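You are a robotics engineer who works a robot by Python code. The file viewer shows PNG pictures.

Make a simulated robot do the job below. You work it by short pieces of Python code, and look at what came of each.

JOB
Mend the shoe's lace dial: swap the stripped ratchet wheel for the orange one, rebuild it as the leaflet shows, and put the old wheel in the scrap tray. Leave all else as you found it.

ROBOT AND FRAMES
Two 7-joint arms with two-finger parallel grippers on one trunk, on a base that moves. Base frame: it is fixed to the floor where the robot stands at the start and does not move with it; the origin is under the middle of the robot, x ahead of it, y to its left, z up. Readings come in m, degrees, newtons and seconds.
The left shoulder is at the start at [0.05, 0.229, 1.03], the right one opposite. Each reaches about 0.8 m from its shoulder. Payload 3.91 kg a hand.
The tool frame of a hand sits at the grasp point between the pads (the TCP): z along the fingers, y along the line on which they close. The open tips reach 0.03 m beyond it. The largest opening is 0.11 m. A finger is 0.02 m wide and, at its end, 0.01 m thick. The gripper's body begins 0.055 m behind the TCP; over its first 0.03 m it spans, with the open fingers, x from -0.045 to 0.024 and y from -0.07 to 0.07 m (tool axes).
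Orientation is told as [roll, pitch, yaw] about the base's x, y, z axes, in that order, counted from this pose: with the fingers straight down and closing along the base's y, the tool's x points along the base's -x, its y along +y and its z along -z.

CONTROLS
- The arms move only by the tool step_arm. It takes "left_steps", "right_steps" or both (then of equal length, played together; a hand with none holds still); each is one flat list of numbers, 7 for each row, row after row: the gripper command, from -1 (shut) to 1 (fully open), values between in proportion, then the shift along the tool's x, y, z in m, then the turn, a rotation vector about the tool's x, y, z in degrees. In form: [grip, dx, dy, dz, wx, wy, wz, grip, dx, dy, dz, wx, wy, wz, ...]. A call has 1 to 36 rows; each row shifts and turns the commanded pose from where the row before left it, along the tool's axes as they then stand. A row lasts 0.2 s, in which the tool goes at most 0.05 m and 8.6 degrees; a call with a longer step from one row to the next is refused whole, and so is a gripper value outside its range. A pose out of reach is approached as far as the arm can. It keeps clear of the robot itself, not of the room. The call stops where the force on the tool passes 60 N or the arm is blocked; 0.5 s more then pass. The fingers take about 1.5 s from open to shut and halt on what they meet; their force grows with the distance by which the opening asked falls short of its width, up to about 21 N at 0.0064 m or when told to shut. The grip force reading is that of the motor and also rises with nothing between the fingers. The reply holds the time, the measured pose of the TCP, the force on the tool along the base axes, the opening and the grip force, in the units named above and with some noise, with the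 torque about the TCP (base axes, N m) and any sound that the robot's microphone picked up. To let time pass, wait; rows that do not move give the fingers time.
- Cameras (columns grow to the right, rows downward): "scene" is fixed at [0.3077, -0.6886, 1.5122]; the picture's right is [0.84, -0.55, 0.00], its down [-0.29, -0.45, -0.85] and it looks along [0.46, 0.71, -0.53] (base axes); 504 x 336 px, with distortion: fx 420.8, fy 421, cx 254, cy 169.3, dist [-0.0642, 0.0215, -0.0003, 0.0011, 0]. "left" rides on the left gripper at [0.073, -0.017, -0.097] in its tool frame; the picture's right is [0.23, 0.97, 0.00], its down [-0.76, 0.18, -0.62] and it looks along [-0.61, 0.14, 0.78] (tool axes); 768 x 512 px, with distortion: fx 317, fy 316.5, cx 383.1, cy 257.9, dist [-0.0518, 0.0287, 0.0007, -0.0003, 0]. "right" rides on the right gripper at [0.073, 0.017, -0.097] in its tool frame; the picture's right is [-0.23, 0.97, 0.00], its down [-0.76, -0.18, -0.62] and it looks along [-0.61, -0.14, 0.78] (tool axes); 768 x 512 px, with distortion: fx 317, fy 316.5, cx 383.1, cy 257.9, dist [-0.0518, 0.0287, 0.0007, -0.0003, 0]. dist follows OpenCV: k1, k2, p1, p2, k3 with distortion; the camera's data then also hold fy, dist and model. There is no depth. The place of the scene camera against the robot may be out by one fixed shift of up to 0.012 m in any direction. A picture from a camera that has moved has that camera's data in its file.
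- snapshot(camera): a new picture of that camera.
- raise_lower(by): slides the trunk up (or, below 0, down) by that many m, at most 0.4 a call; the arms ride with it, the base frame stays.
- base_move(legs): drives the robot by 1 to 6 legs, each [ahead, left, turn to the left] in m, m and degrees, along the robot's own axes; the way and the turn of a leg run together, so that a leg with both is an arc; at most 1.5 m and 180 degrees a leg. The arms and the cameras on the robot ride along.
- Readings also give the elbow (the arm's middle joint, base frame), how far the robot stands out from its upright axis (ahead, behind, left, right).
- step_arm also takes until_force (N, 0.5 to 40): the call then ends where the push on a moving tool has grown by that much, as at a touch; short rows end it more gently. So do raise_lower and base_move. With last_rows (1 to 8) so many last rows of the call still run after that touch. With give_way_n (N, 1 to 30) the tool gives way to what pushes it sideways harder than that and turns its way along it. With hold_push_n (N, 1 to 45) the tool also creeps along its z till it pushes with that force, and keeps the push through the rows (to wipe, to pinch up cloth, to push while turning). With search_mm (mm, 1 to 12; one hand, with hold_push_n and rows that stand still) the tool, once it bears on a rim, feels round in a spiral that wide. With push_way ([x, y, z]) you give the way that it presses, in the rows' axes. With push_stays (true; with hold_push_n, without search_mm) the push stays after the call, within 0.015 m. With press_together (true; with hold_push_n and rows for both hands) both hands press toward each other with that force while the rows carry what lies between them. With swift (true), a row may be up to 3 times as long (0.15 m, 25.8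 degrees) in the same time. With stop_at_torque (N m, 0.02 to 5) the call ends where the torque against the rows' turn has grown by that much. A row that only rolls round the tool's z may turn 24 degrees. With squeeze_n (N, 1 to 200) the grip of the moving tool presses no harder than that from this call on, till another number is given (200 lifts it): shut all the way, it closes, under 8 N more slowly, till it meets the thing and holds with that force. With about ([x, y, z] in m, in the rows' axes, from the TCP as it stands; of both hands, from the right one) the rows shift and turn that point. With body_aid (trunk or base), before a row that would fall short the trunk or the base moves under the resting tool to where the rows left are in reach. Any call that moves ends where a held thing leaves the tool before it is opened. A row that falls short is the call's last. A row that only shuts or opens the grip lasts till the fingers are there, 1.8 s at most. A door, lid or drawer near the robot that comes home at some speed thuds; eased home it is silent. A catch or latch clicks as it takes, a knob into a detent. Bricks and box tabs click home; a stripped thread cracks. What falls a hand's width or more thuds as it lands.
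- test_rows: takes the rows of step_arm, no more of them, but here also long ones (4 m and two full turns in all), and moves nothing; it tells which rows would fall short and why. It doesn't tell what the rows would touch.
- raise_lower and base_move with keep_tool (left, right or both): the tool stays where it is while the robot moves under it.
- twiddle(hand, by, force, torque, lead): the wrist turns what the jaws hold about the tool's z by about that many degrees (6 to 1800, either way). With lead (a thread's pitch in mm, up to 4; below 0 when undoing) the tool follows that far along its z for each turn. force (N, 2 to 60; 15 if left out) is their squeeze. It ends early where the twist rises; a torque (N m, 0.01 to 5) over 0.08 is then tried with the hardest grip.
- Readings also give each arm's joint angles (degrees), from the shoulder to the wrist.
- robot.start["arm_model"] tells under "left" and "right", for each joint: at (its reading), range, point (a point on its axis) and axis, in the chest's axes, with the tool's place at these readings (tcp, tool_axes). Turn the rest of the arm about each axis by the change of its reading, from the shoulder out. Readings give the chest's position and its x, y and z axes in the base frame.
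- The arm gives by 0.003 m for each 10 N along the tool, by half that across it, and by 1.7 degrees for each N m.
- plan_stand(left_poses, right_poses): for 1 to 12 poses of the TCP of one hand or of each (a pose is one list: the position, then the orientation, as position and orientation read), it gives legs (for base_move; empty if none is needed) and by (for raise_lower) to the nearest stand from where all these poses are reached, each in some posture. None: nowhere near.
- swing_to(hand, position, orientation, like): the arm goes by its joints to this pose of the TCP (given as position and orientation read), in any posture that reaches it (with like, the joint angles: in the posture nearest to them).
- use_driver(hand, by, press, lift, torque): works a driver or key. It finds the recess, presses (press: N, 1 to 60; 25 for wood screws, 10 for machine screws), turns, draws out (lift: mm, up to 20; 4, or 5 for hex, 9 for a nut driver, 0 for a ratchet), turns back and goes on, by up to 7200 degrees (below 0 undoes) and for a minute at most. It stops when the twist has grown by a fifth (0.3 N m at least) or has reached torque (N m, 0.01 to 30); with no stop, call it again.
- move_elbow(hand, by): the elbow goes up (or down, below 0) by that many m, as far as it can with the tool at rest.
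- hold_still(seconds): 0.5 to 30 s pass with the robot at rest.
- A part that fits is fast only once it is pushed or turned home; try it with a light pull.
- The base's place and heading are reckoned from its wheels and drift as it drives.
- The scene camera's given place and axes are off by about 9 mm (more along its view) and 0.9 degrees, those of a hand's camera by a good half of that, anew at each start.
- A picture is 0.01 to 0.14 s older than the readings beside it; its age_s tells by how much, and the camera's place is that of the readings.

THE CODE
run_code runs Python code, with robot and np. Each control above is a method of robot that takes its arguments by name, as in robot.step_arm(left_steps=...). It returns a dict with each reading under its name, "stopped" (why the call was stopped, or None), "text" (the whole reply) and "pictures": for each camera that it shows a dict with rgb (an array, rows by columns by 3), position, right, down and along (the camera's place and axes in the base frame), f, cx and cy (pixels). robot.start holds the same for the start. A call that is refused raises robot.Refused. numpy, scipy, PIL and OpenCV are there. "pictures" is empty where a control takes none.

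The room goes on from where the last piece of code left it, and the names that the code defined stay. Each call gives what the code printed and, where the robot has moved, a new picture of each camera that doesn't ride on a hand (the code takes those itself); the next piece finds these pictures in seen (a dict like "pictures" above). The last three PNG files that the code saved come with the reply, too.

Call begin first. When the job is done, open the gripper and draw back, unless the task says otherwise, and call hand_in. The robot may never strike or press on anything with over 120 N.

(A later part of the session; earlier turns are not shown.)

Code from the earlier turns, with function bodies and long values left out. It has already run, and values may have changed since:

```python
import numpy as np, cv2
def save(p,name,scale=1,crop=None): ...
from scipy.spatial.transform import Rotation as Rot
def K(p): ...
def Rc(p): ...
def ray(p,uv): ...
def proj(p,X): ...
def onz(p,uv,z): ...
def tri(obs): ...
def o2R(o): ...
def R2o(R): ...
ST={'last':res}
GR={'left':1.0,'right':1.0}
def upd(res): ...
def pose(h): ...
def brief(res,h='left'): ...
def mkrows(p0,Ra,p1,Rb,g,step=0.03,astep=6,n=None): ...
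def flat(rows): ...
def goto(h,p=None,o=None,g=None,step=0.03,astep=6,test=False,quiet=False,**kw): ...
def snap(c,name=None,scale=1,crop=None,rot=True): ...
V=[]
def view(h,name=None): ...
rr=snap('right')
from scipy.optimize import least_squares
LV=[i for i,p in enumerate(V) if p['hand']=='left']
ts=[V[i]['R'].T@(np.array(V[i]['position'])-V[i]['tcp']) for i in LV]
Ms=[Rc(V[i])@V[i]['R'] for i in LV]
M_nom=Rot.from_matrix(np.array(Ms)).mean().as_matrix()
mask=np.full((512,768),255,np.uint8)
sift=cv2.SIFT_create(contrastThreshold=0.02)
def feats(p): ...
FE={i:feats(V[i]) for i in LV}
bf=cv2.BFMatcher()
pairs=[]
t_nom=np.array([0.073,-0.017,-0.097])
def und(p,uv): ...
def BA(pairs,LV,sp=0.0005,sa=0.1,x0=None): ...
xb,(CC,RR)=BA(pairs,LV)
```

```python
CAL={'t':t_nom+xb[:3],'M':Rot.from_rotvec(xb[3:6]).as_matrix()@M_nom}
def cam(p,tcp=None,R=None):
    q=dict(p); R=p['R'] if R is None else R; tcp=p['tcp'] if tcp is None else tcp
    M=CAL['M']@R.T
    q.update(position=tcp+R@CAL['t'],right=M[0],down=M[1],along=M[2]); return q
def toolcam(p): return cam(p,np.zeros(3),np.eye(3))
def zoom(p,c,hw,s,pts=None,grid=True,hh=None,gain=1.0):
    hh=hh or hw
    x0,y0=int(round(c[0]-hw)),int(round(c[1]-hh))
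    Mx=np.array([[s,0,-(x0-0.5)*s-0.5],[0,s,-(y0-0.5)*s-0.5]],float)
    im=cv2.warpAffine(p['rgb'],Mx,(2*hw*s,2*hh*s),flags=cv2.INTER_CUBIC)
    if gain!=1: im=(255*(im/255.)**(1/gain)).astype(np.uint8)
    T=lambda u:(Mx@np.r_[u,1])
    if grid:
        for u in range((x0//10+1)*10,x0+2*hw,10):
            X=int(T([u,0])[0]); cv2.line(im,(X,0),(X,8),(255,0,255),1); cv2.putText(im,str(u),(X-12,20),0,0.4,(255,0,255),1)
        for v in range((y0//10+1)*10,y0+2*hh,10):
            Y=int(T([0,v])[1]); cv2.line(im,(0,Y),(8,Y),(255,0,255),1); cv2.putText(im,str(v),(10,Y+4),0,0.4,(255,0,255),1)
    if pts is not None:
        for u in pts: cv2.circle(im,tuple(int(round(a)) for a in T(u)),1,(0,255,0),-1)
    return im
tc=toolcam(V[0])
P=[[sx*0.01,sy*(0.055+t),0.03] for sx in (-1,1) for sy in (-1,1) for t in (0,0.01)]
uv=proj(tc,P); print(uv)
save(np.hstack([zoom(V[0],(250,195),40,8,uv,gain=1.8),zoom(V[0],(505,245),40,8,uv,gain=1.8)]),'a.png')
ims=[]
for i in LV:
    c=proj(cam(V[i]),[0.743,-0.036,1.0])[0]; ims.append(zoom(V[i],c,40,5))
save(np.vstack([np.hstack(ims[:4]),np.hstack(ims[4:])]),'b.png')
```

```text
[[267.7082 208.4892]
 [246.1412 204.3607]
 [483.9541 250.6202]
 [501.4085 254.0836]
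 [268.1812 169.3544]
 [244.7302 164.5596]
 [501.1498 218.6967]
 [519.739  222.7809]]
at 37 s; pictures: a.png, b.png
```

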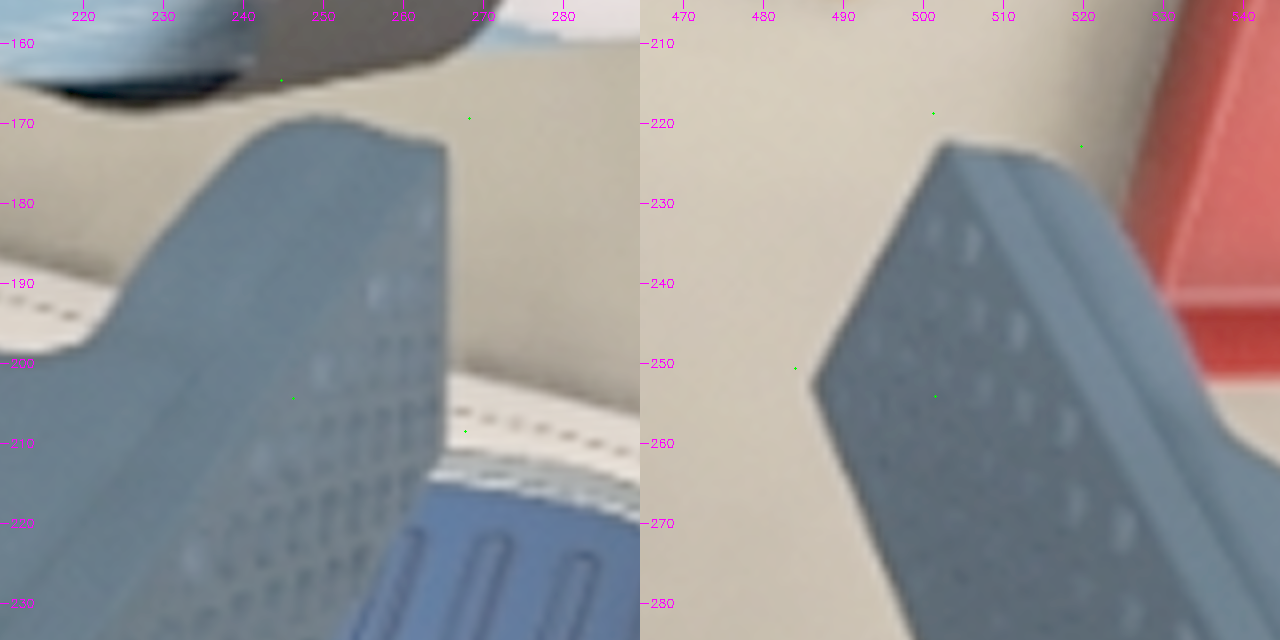

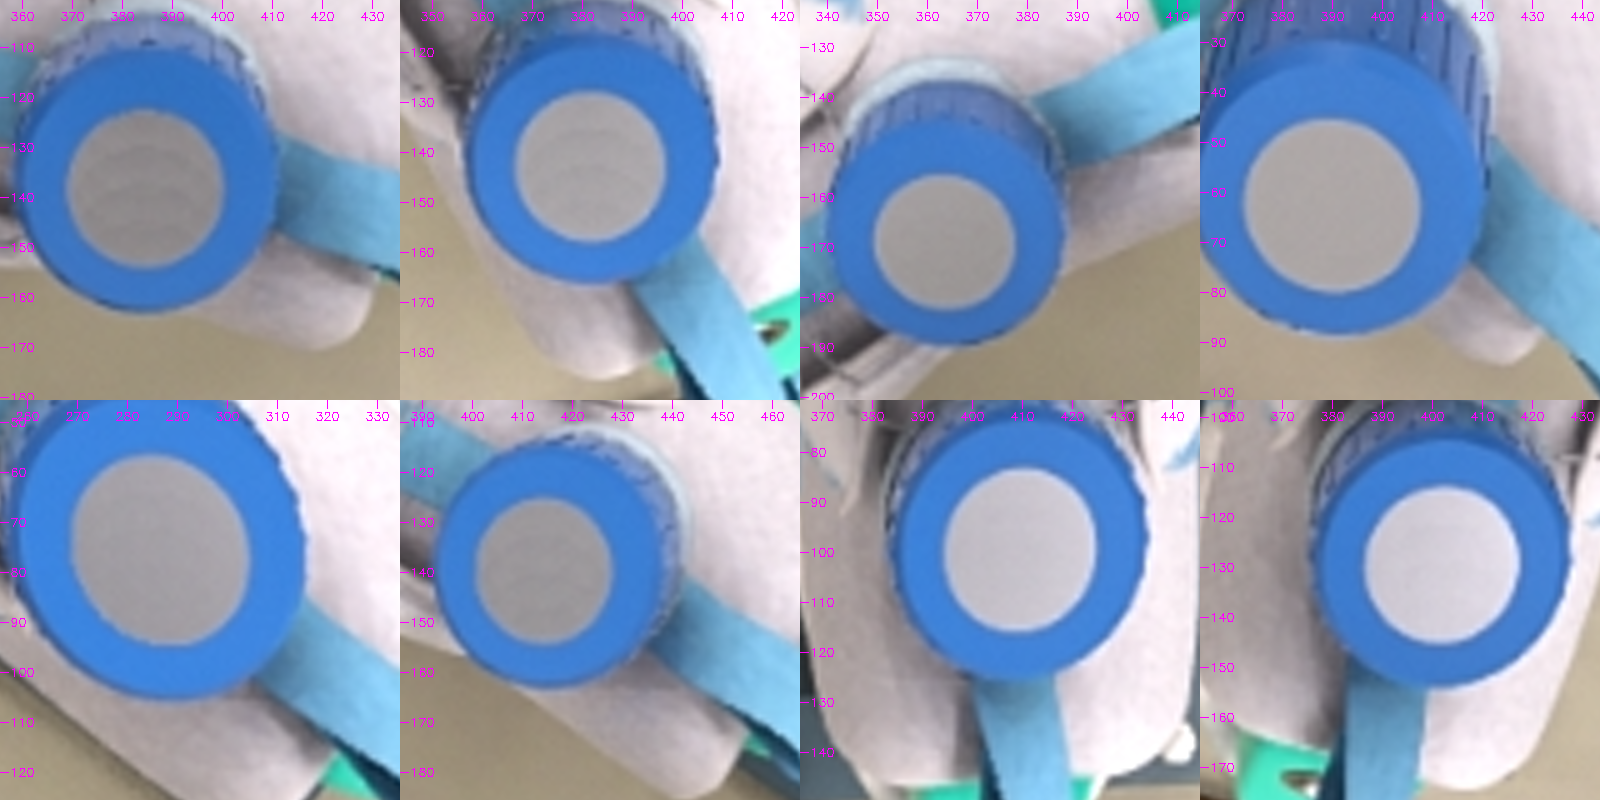

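```python
for uv,y in [((265.3,172.6),-.055),((265.3,211.5),-.055),((502.5,222.3),.055),((486,252.7),.055)]:
    o,d=ray(tc,uv); print(o+d*(y-o[1])/d[1])
obs=np.array([(265.3,211.5),(486,252.7),(265.3,172.6),(502.5,222.3)])
def ff(x): return (proj(tc,[[x[0]+sx*x[3],x[1]+sy*0.055,x[2]] for sx in (-1,1) for sy in (-1,1)])-obs).ravel()
s=least_squares(ff,[0,0,0.03,0.01],x_scale=0.001); print('tips x0,y0,L,a',s.x,s.fun)
from scipy.ndimage import map_coordinates
def edge_pts(p,c,r0,r1,fn,n=72,sign=-1,a0=0,a1=360):
    im=cv2.GaussianBlur(fn(p['rgb'].astype(np.float32)),(0,0),0.6); out=[]
    rs=np.arange(r0,r1,0.1)
    for a in np.radians(np.linspace(a0,a1,n,endpoint=False)):
        v=map_coordinates(im,[c[1]+rs*np.sin(a),c[0]+rs*np.cos(a)],order=3,mode='nearest')
        g=sign*np.gradient(v); k=np.argmax(g); out.append([c[0]+rs[k]*np.cos(a),c[1]+rs[k]*np.sin(a)])
    return np.array(out)
cen={0:(384.7,138.3),1:(381.5,143),3:(363.5,169),4:(389.7,62.7),5:(286.5,75.5),6:(414.3,139.7),7:(409.5,99.5),8:(402,129.7)}
ED={i:edge_pts(V[i],cen[i],9,22,lambda a:a[...,0]) for i in LV}
def cam_i(i):
    k=LV.index(i); q=dict(V[i]); M=RR[k].T; q.update(position=CC[k],right=M[0],down=M[1],along=M[2]); return q
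def rays(p,uv):
    n=np.c_[und(p,uv),np.ones(len(uv))]; return np.array(p['position']),n@Rc(p)
def circ_res(x,data):
    n=np.array([x[4],x[5],1.]);n/=np.linalg.norm(n); out=[]
    for o,d in data:
        t=((x[:3]-o)@n)/(d@n); out.append(np.linalg.norm(o+d*t[:,None]-x[:3],axis=1)-x[3])
    return np.concatenate(out)*1000
data=[rays(cam_i(i),ED[i]) for i in LV]
s=least_squares(circ_res,[0.743,-0.036,1.0,0.01,0,0],args=(data,),loss='soft_l1',f_scale=0.2,x_scale=0.001); print(s.x,np.std(s.fun))
CAPTOP=s.x[:3].copy()
print('cap R', [np.linalg.norm(onz(cam_i(0),uv,CAPTOP[2]-0.002)-CAPTOP) for uv in [(411.3,138),(384,163.3),(358.5,138)]])
```

```text
[ 0.0104 -0.055   0.0257]
[-0.0093 -0.055   0.0261]
[0.0097 0.055  0.0273]
[-0.0092  0.055   0.0272]
tips x0,y0,L,a [ 0.0003 -0.0002  0.0267  0.0096] [-0.0549 -0.7505 -0.3224  0.7392  0.1886 -0.0298  0.141   0.1157]
[ 0.7407 -0.0436  1.0099  0.0089 -0.0025  0.0025] 0.1120850025105719
cap R [np.float64(0.015484380502023358), np.float64(0.015524602672490081), np.float64(0.015068136542117713)]
at 37 s; pictures: none, as the robot has not moved
```

```python
C0,C1,C3,C4,C8=[cam_i(i) for i in (0,1,3,4,8)]
print('wheel',tri([(C0,(535.5,97.5)),(C1,(463,190)),(C8,(381,209.5))]))
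print('peg2',tri([(C0,(515,130)),(C1,(434.5,200)),(C8,(355,200)),(C3,(513,28))]))
print('peg3',tri([(C0,(497,160)),(C1,(409,210)),(C8,(327,191)),(C3,(521,67))]))
print('board',tri([(C0,(455,191)),(C1,(362,208)),(C8,(285,157)),(C3,(505,126))]))
print('board',tri([(C0,(491,204)),(C1,(380,236)),(C8,(281,195)),(C3,(552,107))]))
print('board',tri([(C0,(565,79)),(C1,(485,196)),(C8,(394,224))]))
print('heel tab',tri([(C0,(491,130)),(C3,(473,64)),(C4,(510,42))]))
print('tongue tab',tri([(C0,(458,157)),(C3,(430,132)),(C4,(463,101))]))
print('tray',tri([(C0,(630,191)),(C1,(461,293)),(C8,(313,293))]),tri([(C0,(525,250)),(C1,(378,286)),(C8,(243,233))]))
print('tray',tri([(C0,(537,191)),(C1,(414,252)),(C8,(301,230))]),tri([(C0,(607,250)),(C1,(425,319)),(C8,(262,295))]))
goto('left',[0.76,0.05,1.10],[0,0,30],quiet=True)
goto('left',[0.76,0.16,1.06],[0,0,0],quiet=True)
goto('left',[0.76,0.17,0.95],[0,0,0],test=True)
goto('left',[0.76,0.17,0.95],[0,0,0]); view('left','a.png')
```

```text
wheel (array([0.7176, 0.1154, 0.8248]), [array([ 0.3, -0.2]), array([-0.4,  0. ]), array([0.2, 0.1])])
peg2 (array([0.7549, 0.1094, 0.8251]), [array([-0.5,  0.7]), array([ 0.1, -0.1]), array([-0.4,  0.4]), array([-0.7, -1. ])])
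peg3 (array([0.7928, 0.107 , 0.8208]), [array([0. , 0.2]), array([-0.6, -0. ]), array([-0.3,  0.6]), array([-1. , -0.9])])
board (array([0.85  , 0.0767, 0.8074]), [array([-0.3,  0.6]), array([-0.2, -0.3]), array([ 1. , -0.1]), array([ 0.9, -0.1])])
board (array([0.8521, 0.1274, 0.8159]), [array([-0.3,  0. ]), array([-0.5,  1. ]), array([ 0.3, -0.3]), array([-0.3, -0.9])])
board (array([0.6952, 0.135 , 0.8269]), [array([-0.2,  0.7]), array([-0.3, -1.7]), array([-0.2,  1.4])])
heel tab (array([0.746 , 0.0558, 0.8944]), [array([-1.2, -0.5]), array([ 0.1, -3.9]), array([-2.5,  3.4])])
tongue tab (array([0.7423, 0.0026, 1.0059]), [array([0.8, 0.1]), array([-0.3, -1.5]), array([-1.9,  0.8])])
tray (array([0.794 , 0.3024, 0.8138]), [array([0.2, 2.4]), array([1.5, 0. ]), array([ 0.4, -1.7])]) (array([0.9025, 0.1997, 0.8269]), [array([-1.1, -1.7]), array([-1.2, -0.6]), array([-0.5,  2.8])])
tray (array([0.8234, 0.1834, 0.8089]), [array([0.2, 0.8]), array([ 0.4, -0.3]), array([ 0.1, -0.3])]) (array([0.8786, 0.3254, 0.8195]), [array([-0.7, -1.2]), array([-0.1,  1. ]), array([-0.,  0.])])
every row is in reach
t 42.5 stop None | p [0.7619, 0.1707, 0.9495] o [0.1, 0.1, 0.4] F [0.2, 0.3, 0.2] M [-0.01, -0.01, -0.04] w 0.11 gf 0.0
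   >> left joints allow a turn about the tool's z of: [40.0, -310.0]
view 9 [0.7618 0.1707 0.9496] [0.1, 0.1, 0.3]
at 43 s; pictures: scene, a.png
```

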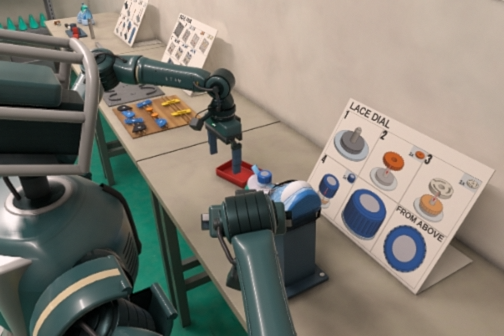

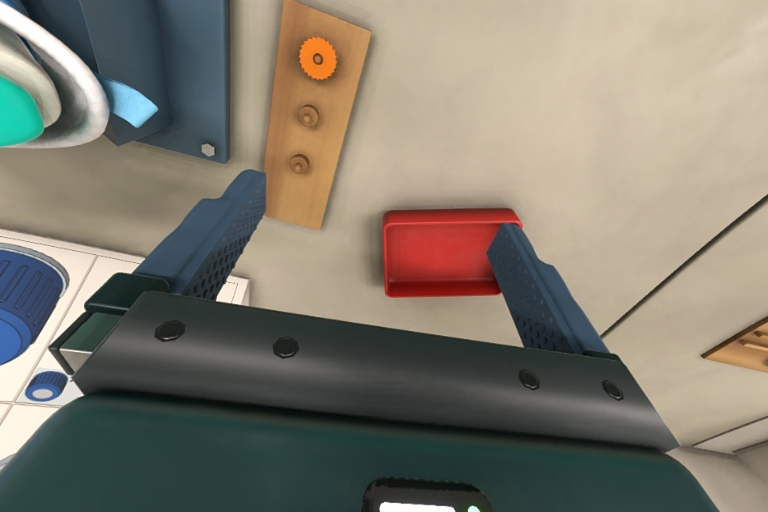

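```python
goto('left',[0.75,0.20,1.0],[0,0,0],quiet=True)
goto('left',[0.75,0.20,1.0],[0,0,90],quiet=True,astep=8)
goto('left',[0.72,0.18,0.98],[0,0,180],test=True)
goto('left',[0.72,0.18,0.98],[0,0,179],astep=8); view('left','a.png')
goto('left',[0.73,0.14,0.95],[0,0,230],test=True)
goto('left',[0.73,0.15,0.95],[0,0,230],astep=8); view('left','b.png')
goto('left',[0.735,0.125,0.91],[0,0,270],test=True)
goto('left',[0.735,0.125,0.91],[0,0,270],astep=8); view('left','c.png')
```

```text
every row is in reach
t 49.2 stop None | p [0.7206, 0.1809, 0.9802] o [0.3, 0.0, 179.2] F [-0.4, 0.5, 0.5] M [0.0, -0.04, -0.01] w 0.11 gf 0.2
   >> left joints allow a turn about the tool's z of: [220.0, -130.0]
view 10 [0.7206 0.1808 0.9804] [0.3, 0.0, 178.9]
every row is in reach
t 51.4 stop None | p [0.7302, 0.1502, 0.9485] o [0.0, -0.1, -129.7] F [-0.1, -0.3, -0.2] M [-0.01, 0.0, 0.03] w 0.11 gf 0.0
   >> left joints allow a turn about the tool's z of: [280.0, -80.0]
view 11 [0.7301 0.1504 0.9486] [0.2, -0.1, -130.0]
every row is in reach
t 53.5 stop None | p [0.7359, 0.1241, 0.9082] o [-0.2, 0.5, -89.6] F [0.0, 1.3, 0.1] M [0.03, 0.01, 0.02] w 0.11 gf 0.1
   >> left joints allow a turn about the tool's z of: [320.0, -40.0]
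view 12 [0.7359 0.1241 0.9085] [-0.1, 0.4, -89.9]
at 54 s; pictures: scene, a.png, b.png, c.png
```

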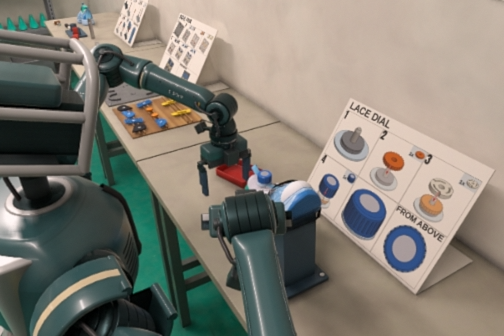

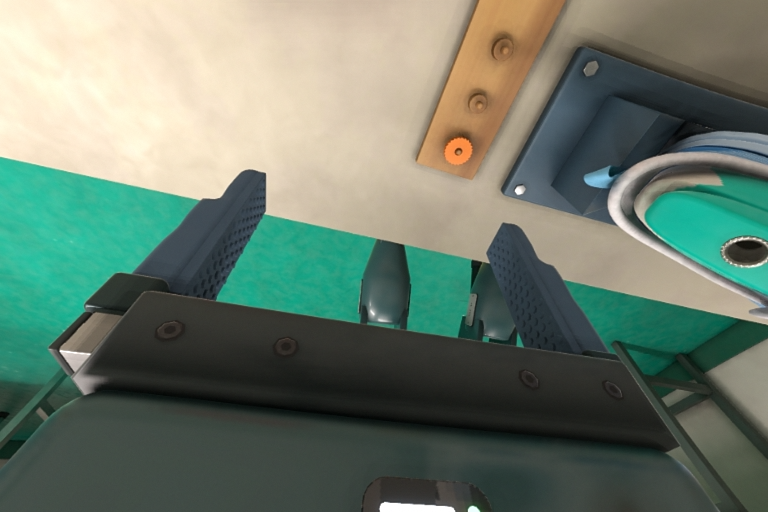

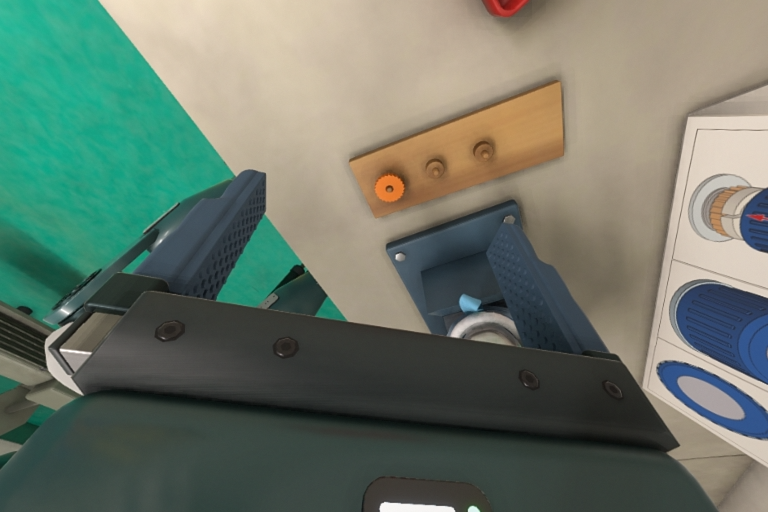

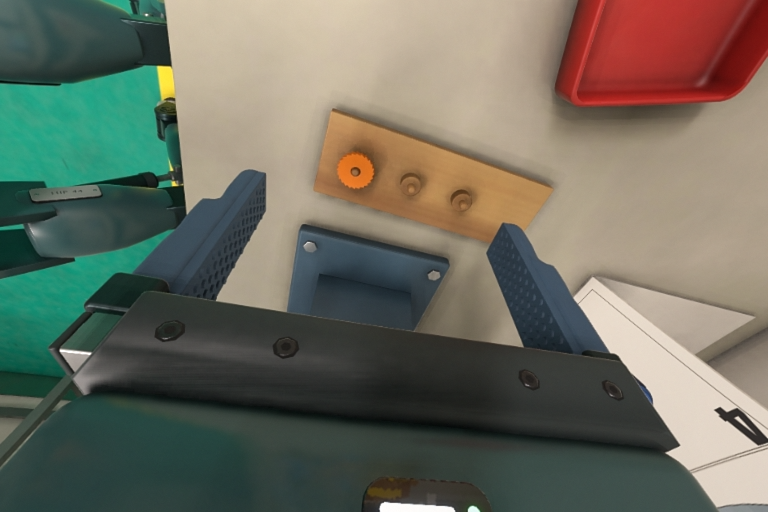

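```python
goto('left',[0.755,0.125,0.875],[0,0,270]); view('left')
ims=[]
for i in (9,10,11,12,13):
    row=[]
    for P in ([0.7176,0.1154,0.8248],[0.7549,0.1110,0.824],[0.7928,0.107,0.824]):
        c=proj(cam(V[i]),P)[0]; row.append(zoom(V[i],c,25,7,gain=1.2))
    ims.append(np.vstack(row))
save(np.hstack(ims),'a.png')
```

```text
t 54.8 stop None | p [0.754, 0.126, 0.8767] o [-0.4, 0.0, -89.8] F [-0.3, -0.3, 0.5] M [0.0, -0.04, -0.02] w 0.11 gf 0.1
   >> left joints allow a turn about the tool's z of: [320.0, -40.0]
view 13 [0.7545 0.1257 0.8768] [-0.4, 0.0, -89.9]
at 55 s; pictures: scene, a.png
```

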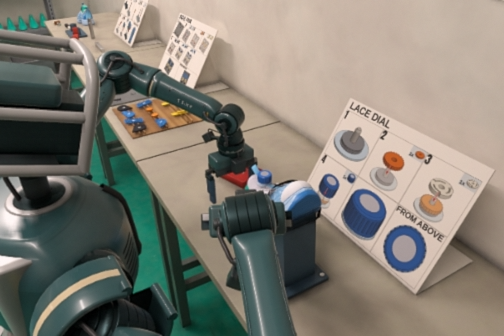

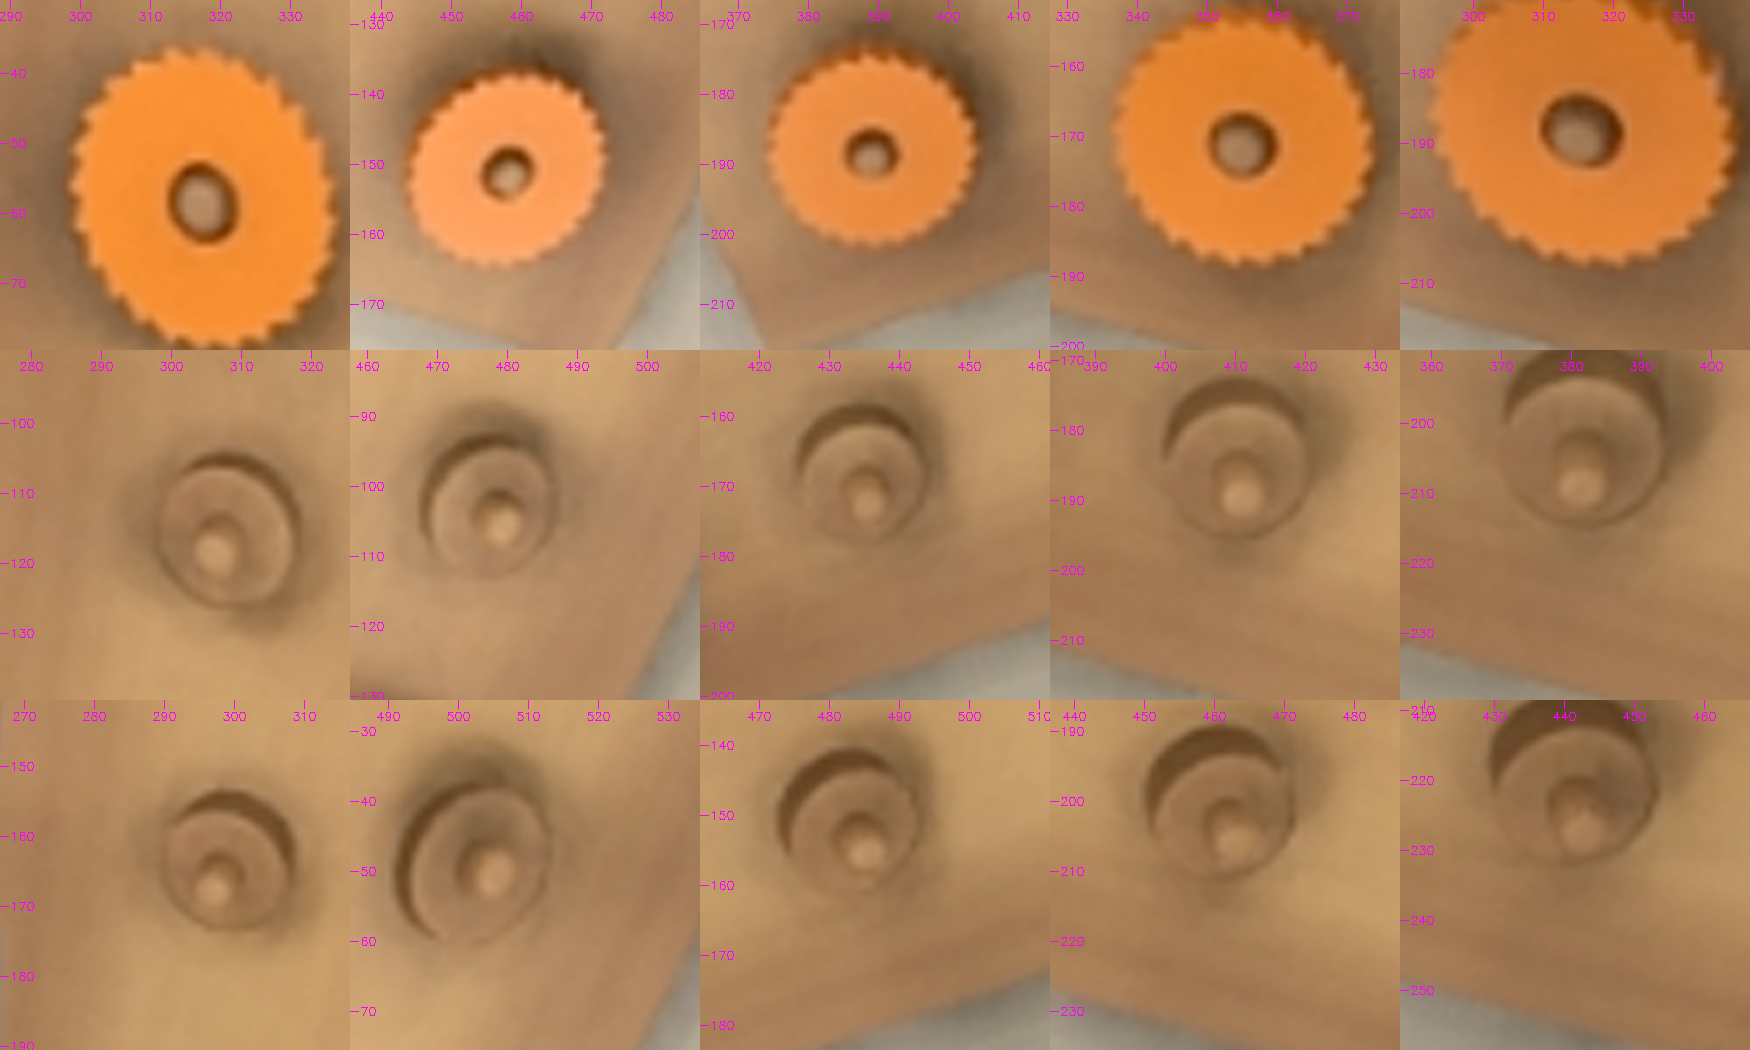

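```python
goto('left',[0.75,0.13,1.10],[0,0,270],quiet=True)
goto('left',[0.741,-0.0436,1.09],[0,0,270],test=True)
goto('left',[0.741,-0.0436,1.09],[0,0,270]); view('left','b.png')
goto('left',[0.741,-0.0436,1.055],[0,0,270]); view('left','c.png')
LV=[i for i,p in enumerate(V) if p['hand']=='left']
def addpairs(new):
    for i in new: FE[i]=feats(V[i])
    for b in new:
        for a in LV:
            if a>=b: continue
            ms=bf.knnMatch(FE[a][1],FE[b][1],k=2); n=0
            for m,m2 in ms:
                if m.distance<0.7*m2.distance:
                    ua,ub=FE[a][0][m.queryIdx],FE[b][0][m.trainIdx]
                    X,e=tri([(cam(V[a]),ua),(cam(V[b]),ub)])
                    if np.abs(e).max()<3 and 0.6<X[0]<1.2 and 0.75<X[2]<1.15 and abs(X[1])<0.8: pairs.append((a,b,ua,ub,X)); n+=1
addpairs([9,10,11,12,13,14,15]); print(len(pairs))
man={'hole':{9:(317.5,58.5),10:(458,151.2),11:(389,188.5),12:(355,171.3),13:(315.3,188)},
'p2':{9:(306.2,118.2),10:(479.2,105.3),11:(435.5,172.2),12:(411,189.3),13:(381.2,208.7)},
'p3':{9:(297,167.3),10:(505.2,50.3),11:(485.2,155.3),12:(463,205.2),13:(442.2,226.7)}}
for k,d in man.items():
    print(k,tri([(cam(V[i]),uv) for i,uv in d.items()]))
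    for a in d:
        for b in d:
            if a<b: pairs.append((a,b,np.array(d[a]),np.array(d[b]),None))
xb,(CC,RR)=BA(pairs,LV)
for k,d in man.items(): print(k,tri([(cam_i(i),uv) for i,uv in d.items()]))
```

```text
every row is in reach
t 59.0 stop None | p [0.7394, -0.0446, 1.0899] o [-0.3, 0.0, -89.9] F [-0.2, 0.0, 1.0] M [0.0, -0.01, 0.06] w 0.11 gf 0.1
   >> left joints allow a turn about the tool's z of: [330.0, -40.0]
view 14 [ 0.7395 -0.0447  1.0903] [-0.2, -0.1, -89.9]
t 60.3 stop None | p [0.7422, -0.0434, 1.0542] o [-0.2, 0.0, -89.9] F [-0.3, 0.4, -0.1] M [-0.01, 0.0, 0.03] w 0.11 gf 0.1
   >> left joints allow a turn about the tool's z of: [330.0, -40.0]
view 15 [ 0.7422 -0.0433  1.0541] [-0.2, -0.1, -89.9]
3509
hole (array([0.7181, 0.1183, 0.8244]), [array([ 0.8, -1.4]), array([-0.6, -0.3]), array([0.3, 0.1]), array([-0.1, -0. ]), array([1. , 1.7])])
p2 (array([0.7551, 0.1146, 0.8244]), [array([ 0.5, -1.2]), array([-0.4, -0. ]), array([0.1, 0.2]), array([ 0.1, -0.1]), array([1.3, 1.1])])
p3 (array([0.7924, 0.1106, 0.8232]), [array([ 0. , -1.3]), array([-0.7, -0.1]), array([-0.2, -0.3]), array([0. , 0.6]), array([1.4, 1.1])])
mount dt mm [ 3.1452 -1.1207 -4.7615] dr deg [ 0.1172  0.2367 -0.1276] sd [0.298  0.2302 0.8312] [0.0462 0.0647 0.0781] med 0.1954006321420351
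[[ 0.22 -0.3  -0.07 -0.01  0.03 -0.02]
 [ 0.15 -0.2  -0.07 -0.   -0.07  0.13]
 [-0.86 -0.83  0.81 -0.04 -0.03  0.04]
 [-0.52  0.44 -0.85 -0.    0.04  0.1 ]
 [ 0.24  0.22  0.76  0.2  -0.07  0.  ]
 [-0.34 -0.31 -0.15 -0.01  0.09 -0.18]
 [ 0.27  0.52 -0.36 -0.06  0.1  -0.04]
 [-0.02  0.38  0.2  -0.01 -0.08 -0.09]
 [-0.61 -0.15  0.38 -0.03 -0.02 -0.08]
 [ 0.02  0.5  -0.43  0.07 -0.01  0.02]
 [-0.04 -0.39 -0.6   0.09  0.07 -0.08]
 [-0.51  0.05  0.42  0.01 -0.    0.02]
 [ 0.48 -0.42 -0.1  -0.04 -0.02  0.01]
 [ 1.05  0.39  0.45 -0.02 -0.03  0.04]
 [ 0.47  0.12 -0.39 -0.03 -0.03  0.03]]
hole (array([0.7177, 0.1174, 0.8211]), [array([ 0.1, -0.2]), array([-0.1, -0.1]), array([ 0.2, -0. ]), array([-0.1, -0.1]), array([0.1, 0.4])])
p2 (array([0.7553, 0.1137, 0.8218]), [array([0.2, 0. ]), array([0.1, 0.1]), array([0.1, 0.1]), array([-0.1, -0.1]), array([ 0.2, -0.1])])
p3 (array([0.7931, 0.1097, 0.8212]), [array([ 0. , -0.1]), array([-0.2,  0.1]), array([-0. , -0.5]), array([-0.3,  0.6]), array([0.2, 0.1])])
at 61 s; pictures: scene, b.png, c.png
```

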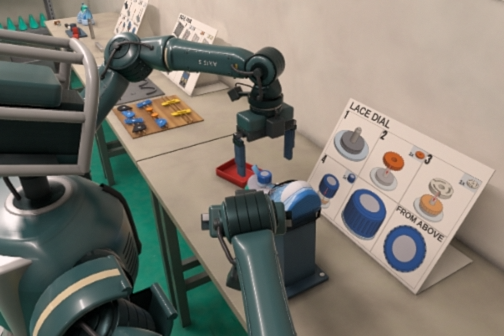

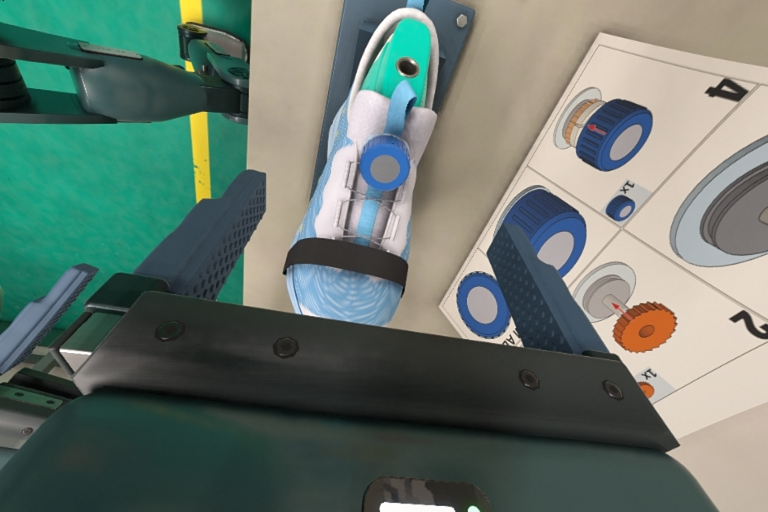

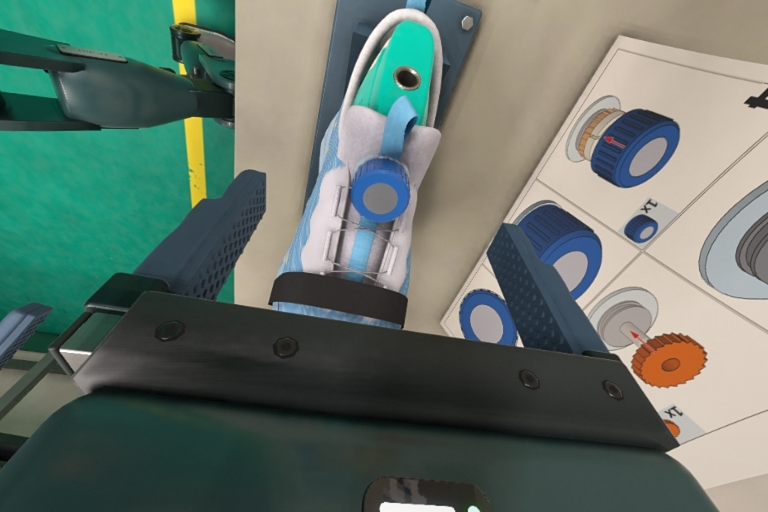

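```python
CAL={'t':t_nom+xb[:3],'M':Rot.from_rotvec(xb[3:6]).as_matrix()@M_nom}; tc=toolcam(V[0])
s=least_squares(ff,[0,0,0.03,0.01],x_scale=0.001); print('tips x0,y0,L,a',s.x,s.fun)
for i in (14,15):
    c=proj(cam_i(i),CAPTOP)[0]; ED[i]=edge_pts(V[i],c,9,23,lambda a:a[...,0])
data=[rays(cam_i(i),ED[i]) for i in ED]
s=least_squares(circ_res,[0.743,-0.036,1.0,0.01,0,0],args=(data,),loss='soft_l1',f_scale=0.2,x_scale=0.001); print(s.x,np.std(s.fun))
CAPTOP=s.x[:3].copy()
def circ(c,r_,n=48): return np.array([[c[0]+r_*np.cos(a),c[1]+r_*np.sin(a),c[2]] for a in np.linspace(0,2*np.pi,n,endpoint=False)])
ims=[]
for i in (3,4,15):
    q=cam_i(i); pts=np.vstack([proj(q,circ(CAPTOP+[0,0,dz],0.0158)) for dz in (-0.002,-0.020)])
    ims.append(zoom(V[i],proj(q,CAPTOP-[0,0,0.01])[0],48,6,pts))
save(np.hstack(ims),'a.png')
for rows in ([[1,0,0,0,0,0,0]],[[1,0,0,0,0,0,0]],[[1,0,0.001,0,0,0,0]],[[1,0,-0.001,0,0,0,0]],[[1,0,-0.001,0,0,0,0]],[[1,0.001,0,0,0,0,0]],[[1,-0.001,0,0,0,0,0]],[[1,0,0,0,0,0,0]],[[1,0,0,-0.02,0,0,0]],[[1,0,0,0.02,0,0,0]]):
    res=upd(robot.step_arm(left_steps=flat(rows))); print(rows,res['left_position'],res['left_orientation'],res['chest position'],res['clock'])
```

```text
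tips x0,y0,L,a [ 0.0012 -0.0001  0.0258  0.0096] [-0.0267 -0.4338 -0.1831  0.4282  0.037   0.3131  0.1584 -0.3011]
[ 0.7401 -0.0436  1.009   0.009   0.0001 -0.0001] 0.09631434657671646
[[1, 0, 0, 0, 0, 0, 0]] [0.7422, -0.0433, 1.0542] [-0.2, -0.1, -89.9] [0.2813, -0.0474, 1.0308] 61.0
[[1, 0, 0, 0, 0, 0, 0]] [0.7422, -0.0433, 1.0542] [-0.2, -0.1, -89.9] [0.2813, -0.0474, 1.0308] 61.3
[[1, 0, 0.001, 0, 0, 0, 0]] [0.7434, -0.0435, 1.0538] [-0.3, -0.1, -89.9] [0.2814, -0.0474, 1.0308] 61.8
[[1, 0, -0.001, 0, 0, 0, 0]] [0.7428, -0.0422, 1.0533] [-0.2, 0.0, -89.9] [0.2813, -0.0474, 1.0308] 62.3
[[1, 0, -0.001, 0, 0, 0, 0]] [0.7428, -0.0432, 1.0541] [-0.2, -0.1, -89.9] [0.2813, -0.0474, 1.0308] 62.9
[[1, 0.001, 0, 0, 0, 0, 0]] [0.7428, -0.0433, 1.0541] [-0.2, -0.1, -89.9] [0.2814, -0.0474, 1.0308] 63.2
[[1, -0.001, 0, 0, 0, 0, 0]] [0.7428, -0.0432, 1.0542] [-0.2, -0.1, -89.9] [0.2814, -0.0474, 1.0308] 63.5
[[1, 0, 0, 0, 0, 0, 0]] [0.7428, -0.0432, 1.0541] [-0.2, -0.1, -89.9] [0.2813, -0.0474, 1.0308] 63.8
[[1, 0, 0, -0.02, 0, 0, 0]] [0.7423, -0.0415, 1.0754] [-0.3, -0.2, -89.8] [0.2815, -0.0474, 1.0307] 64.5
[[1, 0, 0, 0.02, 0, 0, 0]] [0.7413, -0.0424, 1.0548] [-0.1, 0.0, -89.7] [0.2812, -0.0474, 1.0308] 65.1
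at 65 s; pictures: scene, a.png
```

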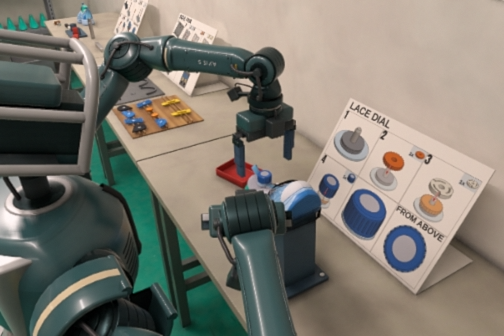

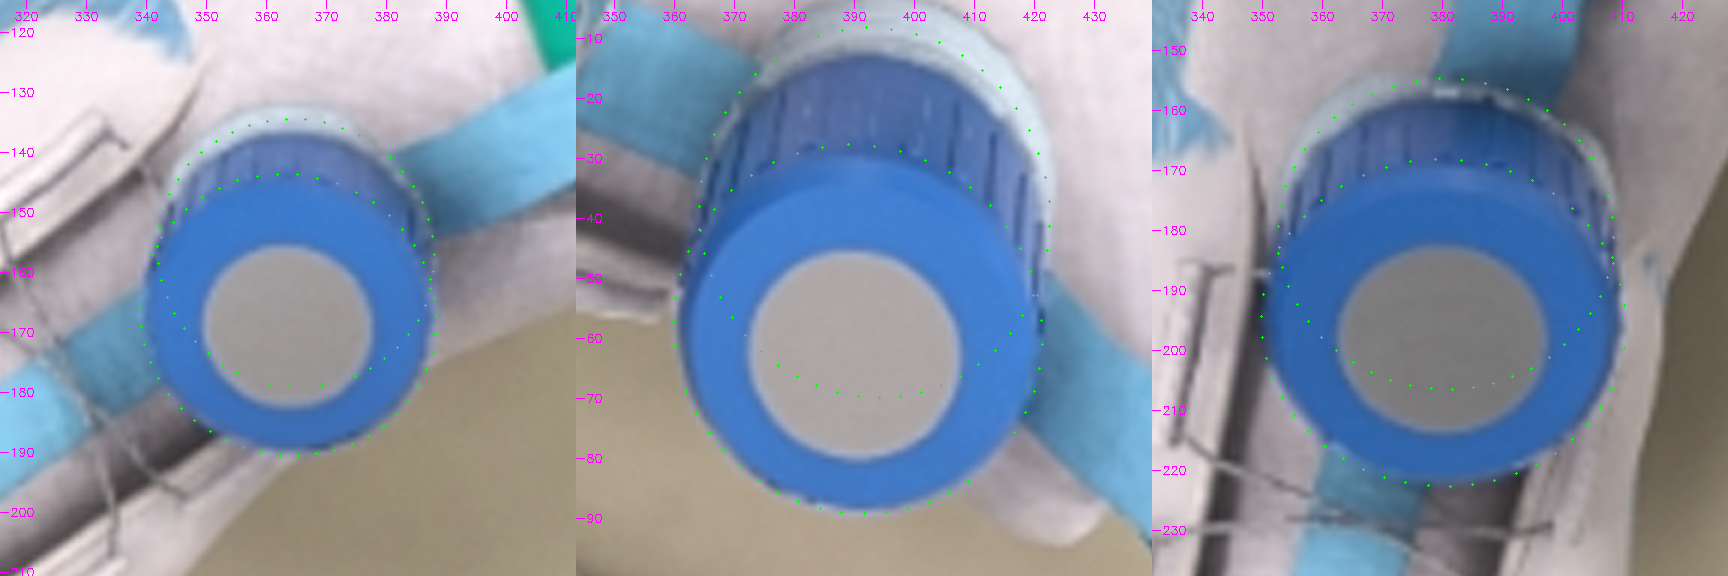

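```python
def grip(h,g,n=1,**kw):
    GR[h]=g
    res=upd(robot.step_arm(**{h+'_steps':flat([[g,0,0,0,0,0,0]]*n)},**kw)); brief(res,h); return res
def gw(w): return w/0.055-1
def fine(h,p,o,tol=0.0004,n=8,atol=0.35):
    p=np.array(p,float); Rb=o2R(o)
    for k in range(n):
        p0,Ra=pose(h); e=p-p0; ea=np.degrees(Rot.from_matrix(Ra.T@Rb).as_rotvec())
        if np.abs(e[:2]).max()<=tol and abs(e[2])<=max(tol,0.0006) and np.abs(ea).max()<=atol: break
        gain=1.0 if k==0 else 0.7
        Rt=Ra@Rot.from_rotvec(np.radians(ea)*gain).as_matrix()
        res=goto(h,p0+gain*e,Rt,quiet=True,step=0.01)
        if res['stopped']: break
    print('fine',k,'err mm',((pose(h)[0]-p)*1000).round(1),ST['last'][h+'_orientation'],'F',ST['last'][h+'_contact_force'])
O=[0,0,270]
grip('left',-1)
fine('left',[0.7401,-0.0436,1.046],O)
view('left','a.png')
res=upd(robot.step_arm(left_steps=flat([[-1,0,0,0.0005,0,0,0]]*30),until_force=2.5)); brief(res)
res=upd(robot.hold_still(seconds=1)); print(res['left_position'],res['left_mean force'])
rr=snap('right'); save(rr['rgb'][::-1,::-1][200:360,320:500].copy(),'r.png',5)
goto('left',pose('left')[0]+[0,0,0.015])
```

```text
t 66.8 stop None | p [0.7413, -0.0422, 1.0549] o [-0.1, -0.2, -89.8] F [-0.7, -0.2, 0.5] M [-0.01, 0.01, -0.02] w 0.0 gf 14.9
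   >> left joints allow a turn about the tool's z of: [330.0, -40.0]
fine 7 err mm [ 0.2 -0.8  1.4] [-0.6, 0.0, -89.8] F [-0.2, -0.7, 0.0]
view 16 [ 0.7403 -0.0444  1.0474] [-0.6, 0.0, -89.8]
t 76.8 stop stopped in row 23 (left hand): the force on the tool changed by as much as was asked; the commanded pose now lies on the row's line, as far along as the tool got | p [0.7405, -0.0434, 1.0375] o [-0.5, 0.0, -89.8] F [0.5, 0.1, 0.2] M [0.04, -0.04, -0.02] w 0.0 gf 14.7
   >> left joints allow a turn about the tool's z of: [330.0, -40.0]
   >> stopped in row 23 (left hand): the force on the tool changed by as much as was asked; the commanded pose now lies on the row's line, as far along as the tool got
[0.7404, -0.0434, 1.0375] [0.2, -0.06, 0.34]
t 78.4 stop None | p [0.7396, -0.0433, 1.0507] o [-0.6, 0.0, -89.8] F [1.0, 0.0, 0.2] M [0.04, -0.04, -0.02] w 0.0 gf 15.0
   >> left joints allow a turn about the tool's z of: [330.0, -40.0]
at 78 s; pictures: scene, a.png, r.png
```

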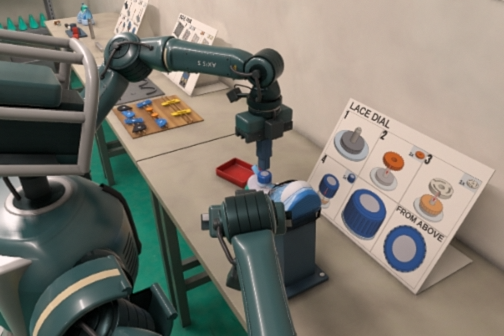

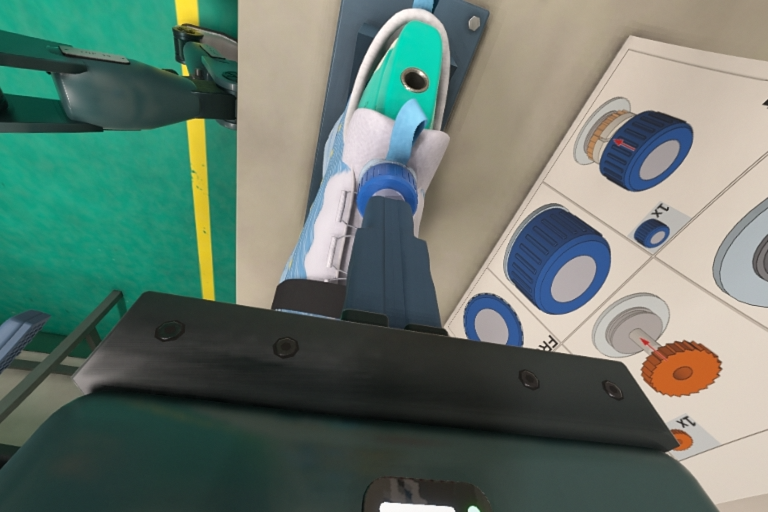

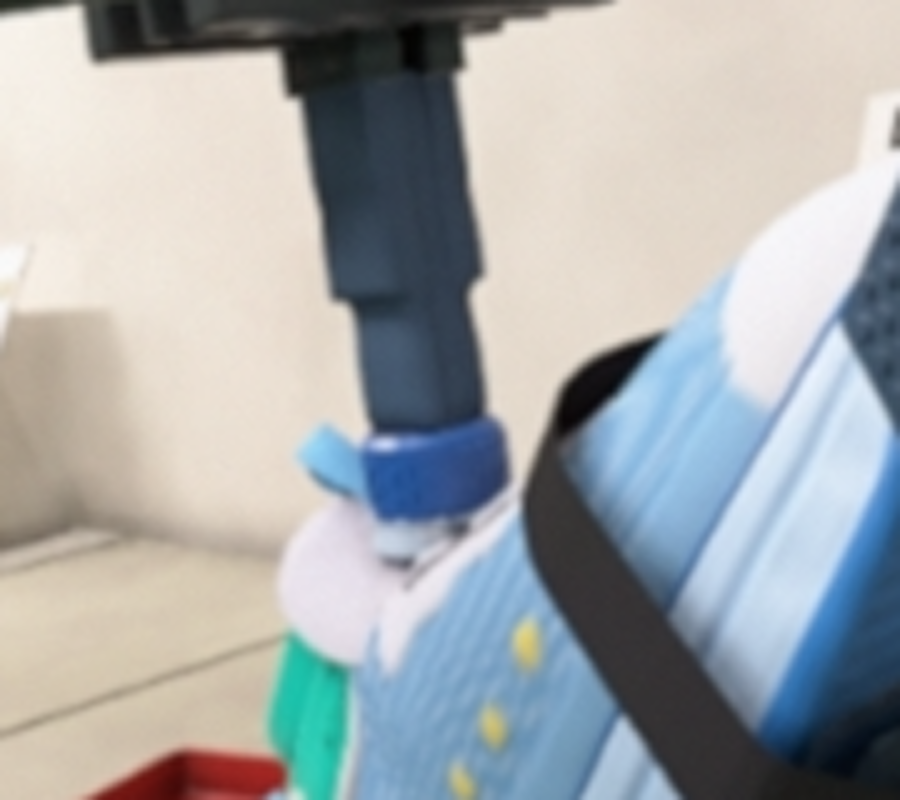

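```python
def mf(h='left',s=0.6):
    res=upd(robot.hold_still(seconds=s)); return np.array(res[h+'_mean force'])
def mv(d,h='left',n=1,**kw):
    p0,Ra=pose(h); rows=[[GR[h],*(Ra.T@np.array(d,float)/n),0,0,0]]*n
    return upd(robot.step_arm(**{h+'_steps':flat(rows)},**kw))
mv([0,0,-0.009],n=3)
for k in range(10):
    res=mv([0,0,-0.0008]); F=mf(); print(ST['last']['left_position'],ST['last']['left_orientation'],F)
    if F[2]>3: break
view('left'); save(zoom(V[-1],(388,200),50,8,gain=1.3),'a.png')
res=mv([0,0,0.015],n=3); brief(res)
```

```text
[0.7392, -0.0428, 1.0429] [-0.6, 0.0, -89.8] [0.15 0.24 0.18]
[0.7387, -0.0437, 1.0427] [-0.6, 0.0, -89.8] [-0.04  0.07 -0.2 ]
[0.7389, -0.0427, 1.0418] [-0.6, 0.0, -89.8] [-0.17 -0.38  0.12]
[0.7389, -0.0427, 1.0419] [-0.5, 0.0, -89.8] [ 0.31  0.37 -0.09]
[0.7387, -0.0441, 1.0392] [-0.6, 0.0, -89.8] [ 0.02 -0.06  0.13]
[0.7387, -0.0441, 1.0393] [-0.5, 0.0, -89.8] [0.1  0.03 0.12]
[0.7398, -0.0438, 1.0378] [-0.6, 0.0, -89.8] [0.4  0.01 0.35]
[0.7403, -0.0444, 1.0373] [-0.6, 0.0, -89.8] [-0.94  0.28  1.18]
[0.7404, -0.0444, 1.0373] [-0.5, 0.0, -89.8] [-0.38  0.3   1.11]
[0.7403, -0.0444, 1.0372] [-0.4, 0.0, -89.9] [0.4  0.31 4.13]
view 17 [ 0.7403 -0.0444  1.0372] [-0.4, 0.0, -89.9]
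t 90.8 stop None | p [0.7391, -0.0427, 1.0508] o [-0.7, 0.0, -90.0] F [-0.3, 0.0, 0.2] M [-0.02, -0.01, 0.0] w 0.0 gf 14.4
   >> left joints allow a turn about the tool's z of: [330.0, -40.0]
at 91 s; pictures: scene, a.png
```

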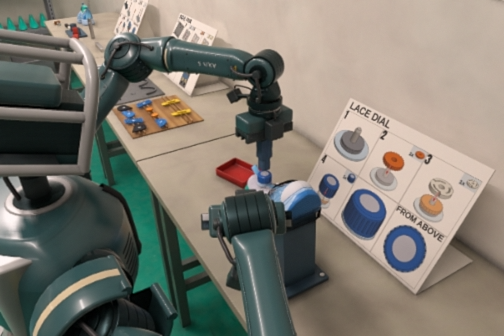

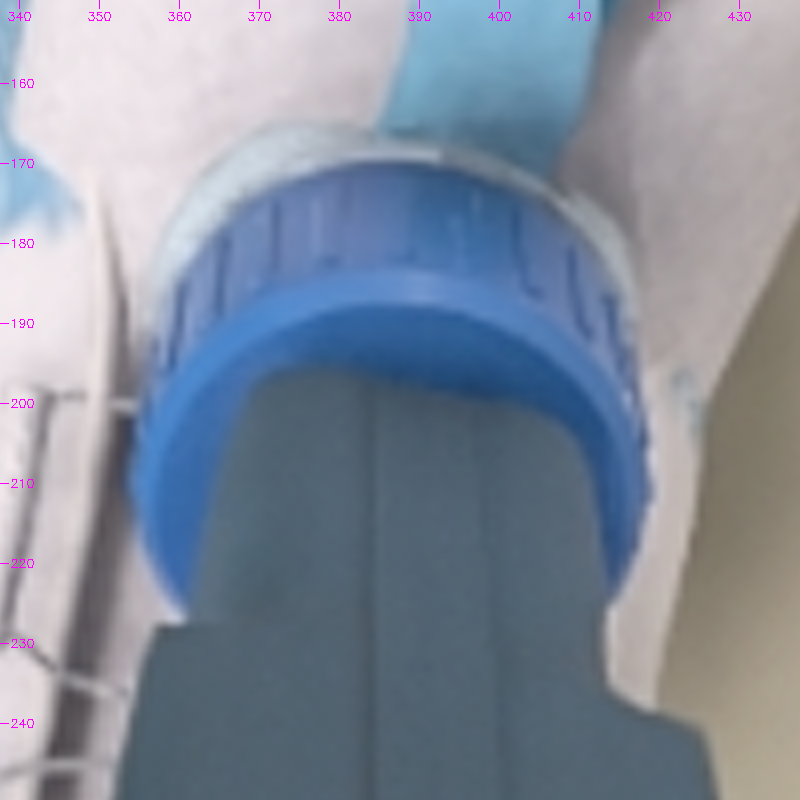

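```python
L=0.0284
def fxy(p,tol=0.0005,n=6,h='left',gain=0.6):
    for k in range(n):
        e=np.array(p[:2])-pose(h)[0][:2]
        if np.abs(e).max()<=tol: break
        mv([*(gain*e),0],h)
    print('fxy',k,'pos',pose(h)[0],'err',((pose(h)[0][:2]-np.array(p[:2]))*1000).round(1),ST['last'][h+'_orientation'])
def side(name=None):
    rr=snap('right'); im=cv2.resize(rr['rgb'][::-1,::-1][240:340,355:455].copy(),None,fx=8,fy=8,interpolation=cv2.INTER_CUBIC)
    if name: save(im,name)
    return im
def look(name='a.png',c=(388,195),withside=True,gain=1.25):
    p=view('left'); im=zoom(p,c,50,8,gain=gain)
    save(np.hstack([im,side()]) if withside else im,name); return p
grip('left',gw(0.046))
goto('left',[0.7401,-0.0438,1.042],O,step=0.005)
goto('left',[0.7401,-0.0438,1.0245],O,step=0.003,until_force=3)
fxy([0.7401,-0.0438])
look()
```

```text
t 91.7 stop None | p [0.7391, -0.0424, 1.0508] o [-0.1, -0.3, -89.9] F [-0.1, -0.5, 0.3] M [0.0, -0.06, 0.0] w 0.0461 gf 0.0
   >> left joints allow a turn about the tool's z of: [330.0, -40.0]
t 92.7 stop None | p [0.7406, -0.0452, 1.0418] o [-0.2, 0.2, -90.3] F [-0.9, 0.1, -0.5] M [0.03, 0.0, 0.0] w 0.0461 gf 0.1
   >> left joints allow a turn about the tool's z of: [330.0, -40.0]
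t 94.3 stop None | p [0.7393, -0.0437, 1.0237] o [-0.2, 0.1, -90.3] F [1.0, 0.4, -0.6] M [0.03, -0.03, -0.01] w 0.0461 gf 0.1
   >> left joints allow a turn about the tool's z of: [330.0, -40.0]
fxy 1 pos [ 0.74   -0.0437  1.0232] err [-0.1  0.1] [-0.2, 0.2, -90.3]
view 18 [ 0.7399 -0.0436  1.0234] [-0.2, 0.1, -90.3]
at 95 s; pictures: scene, a.png
```

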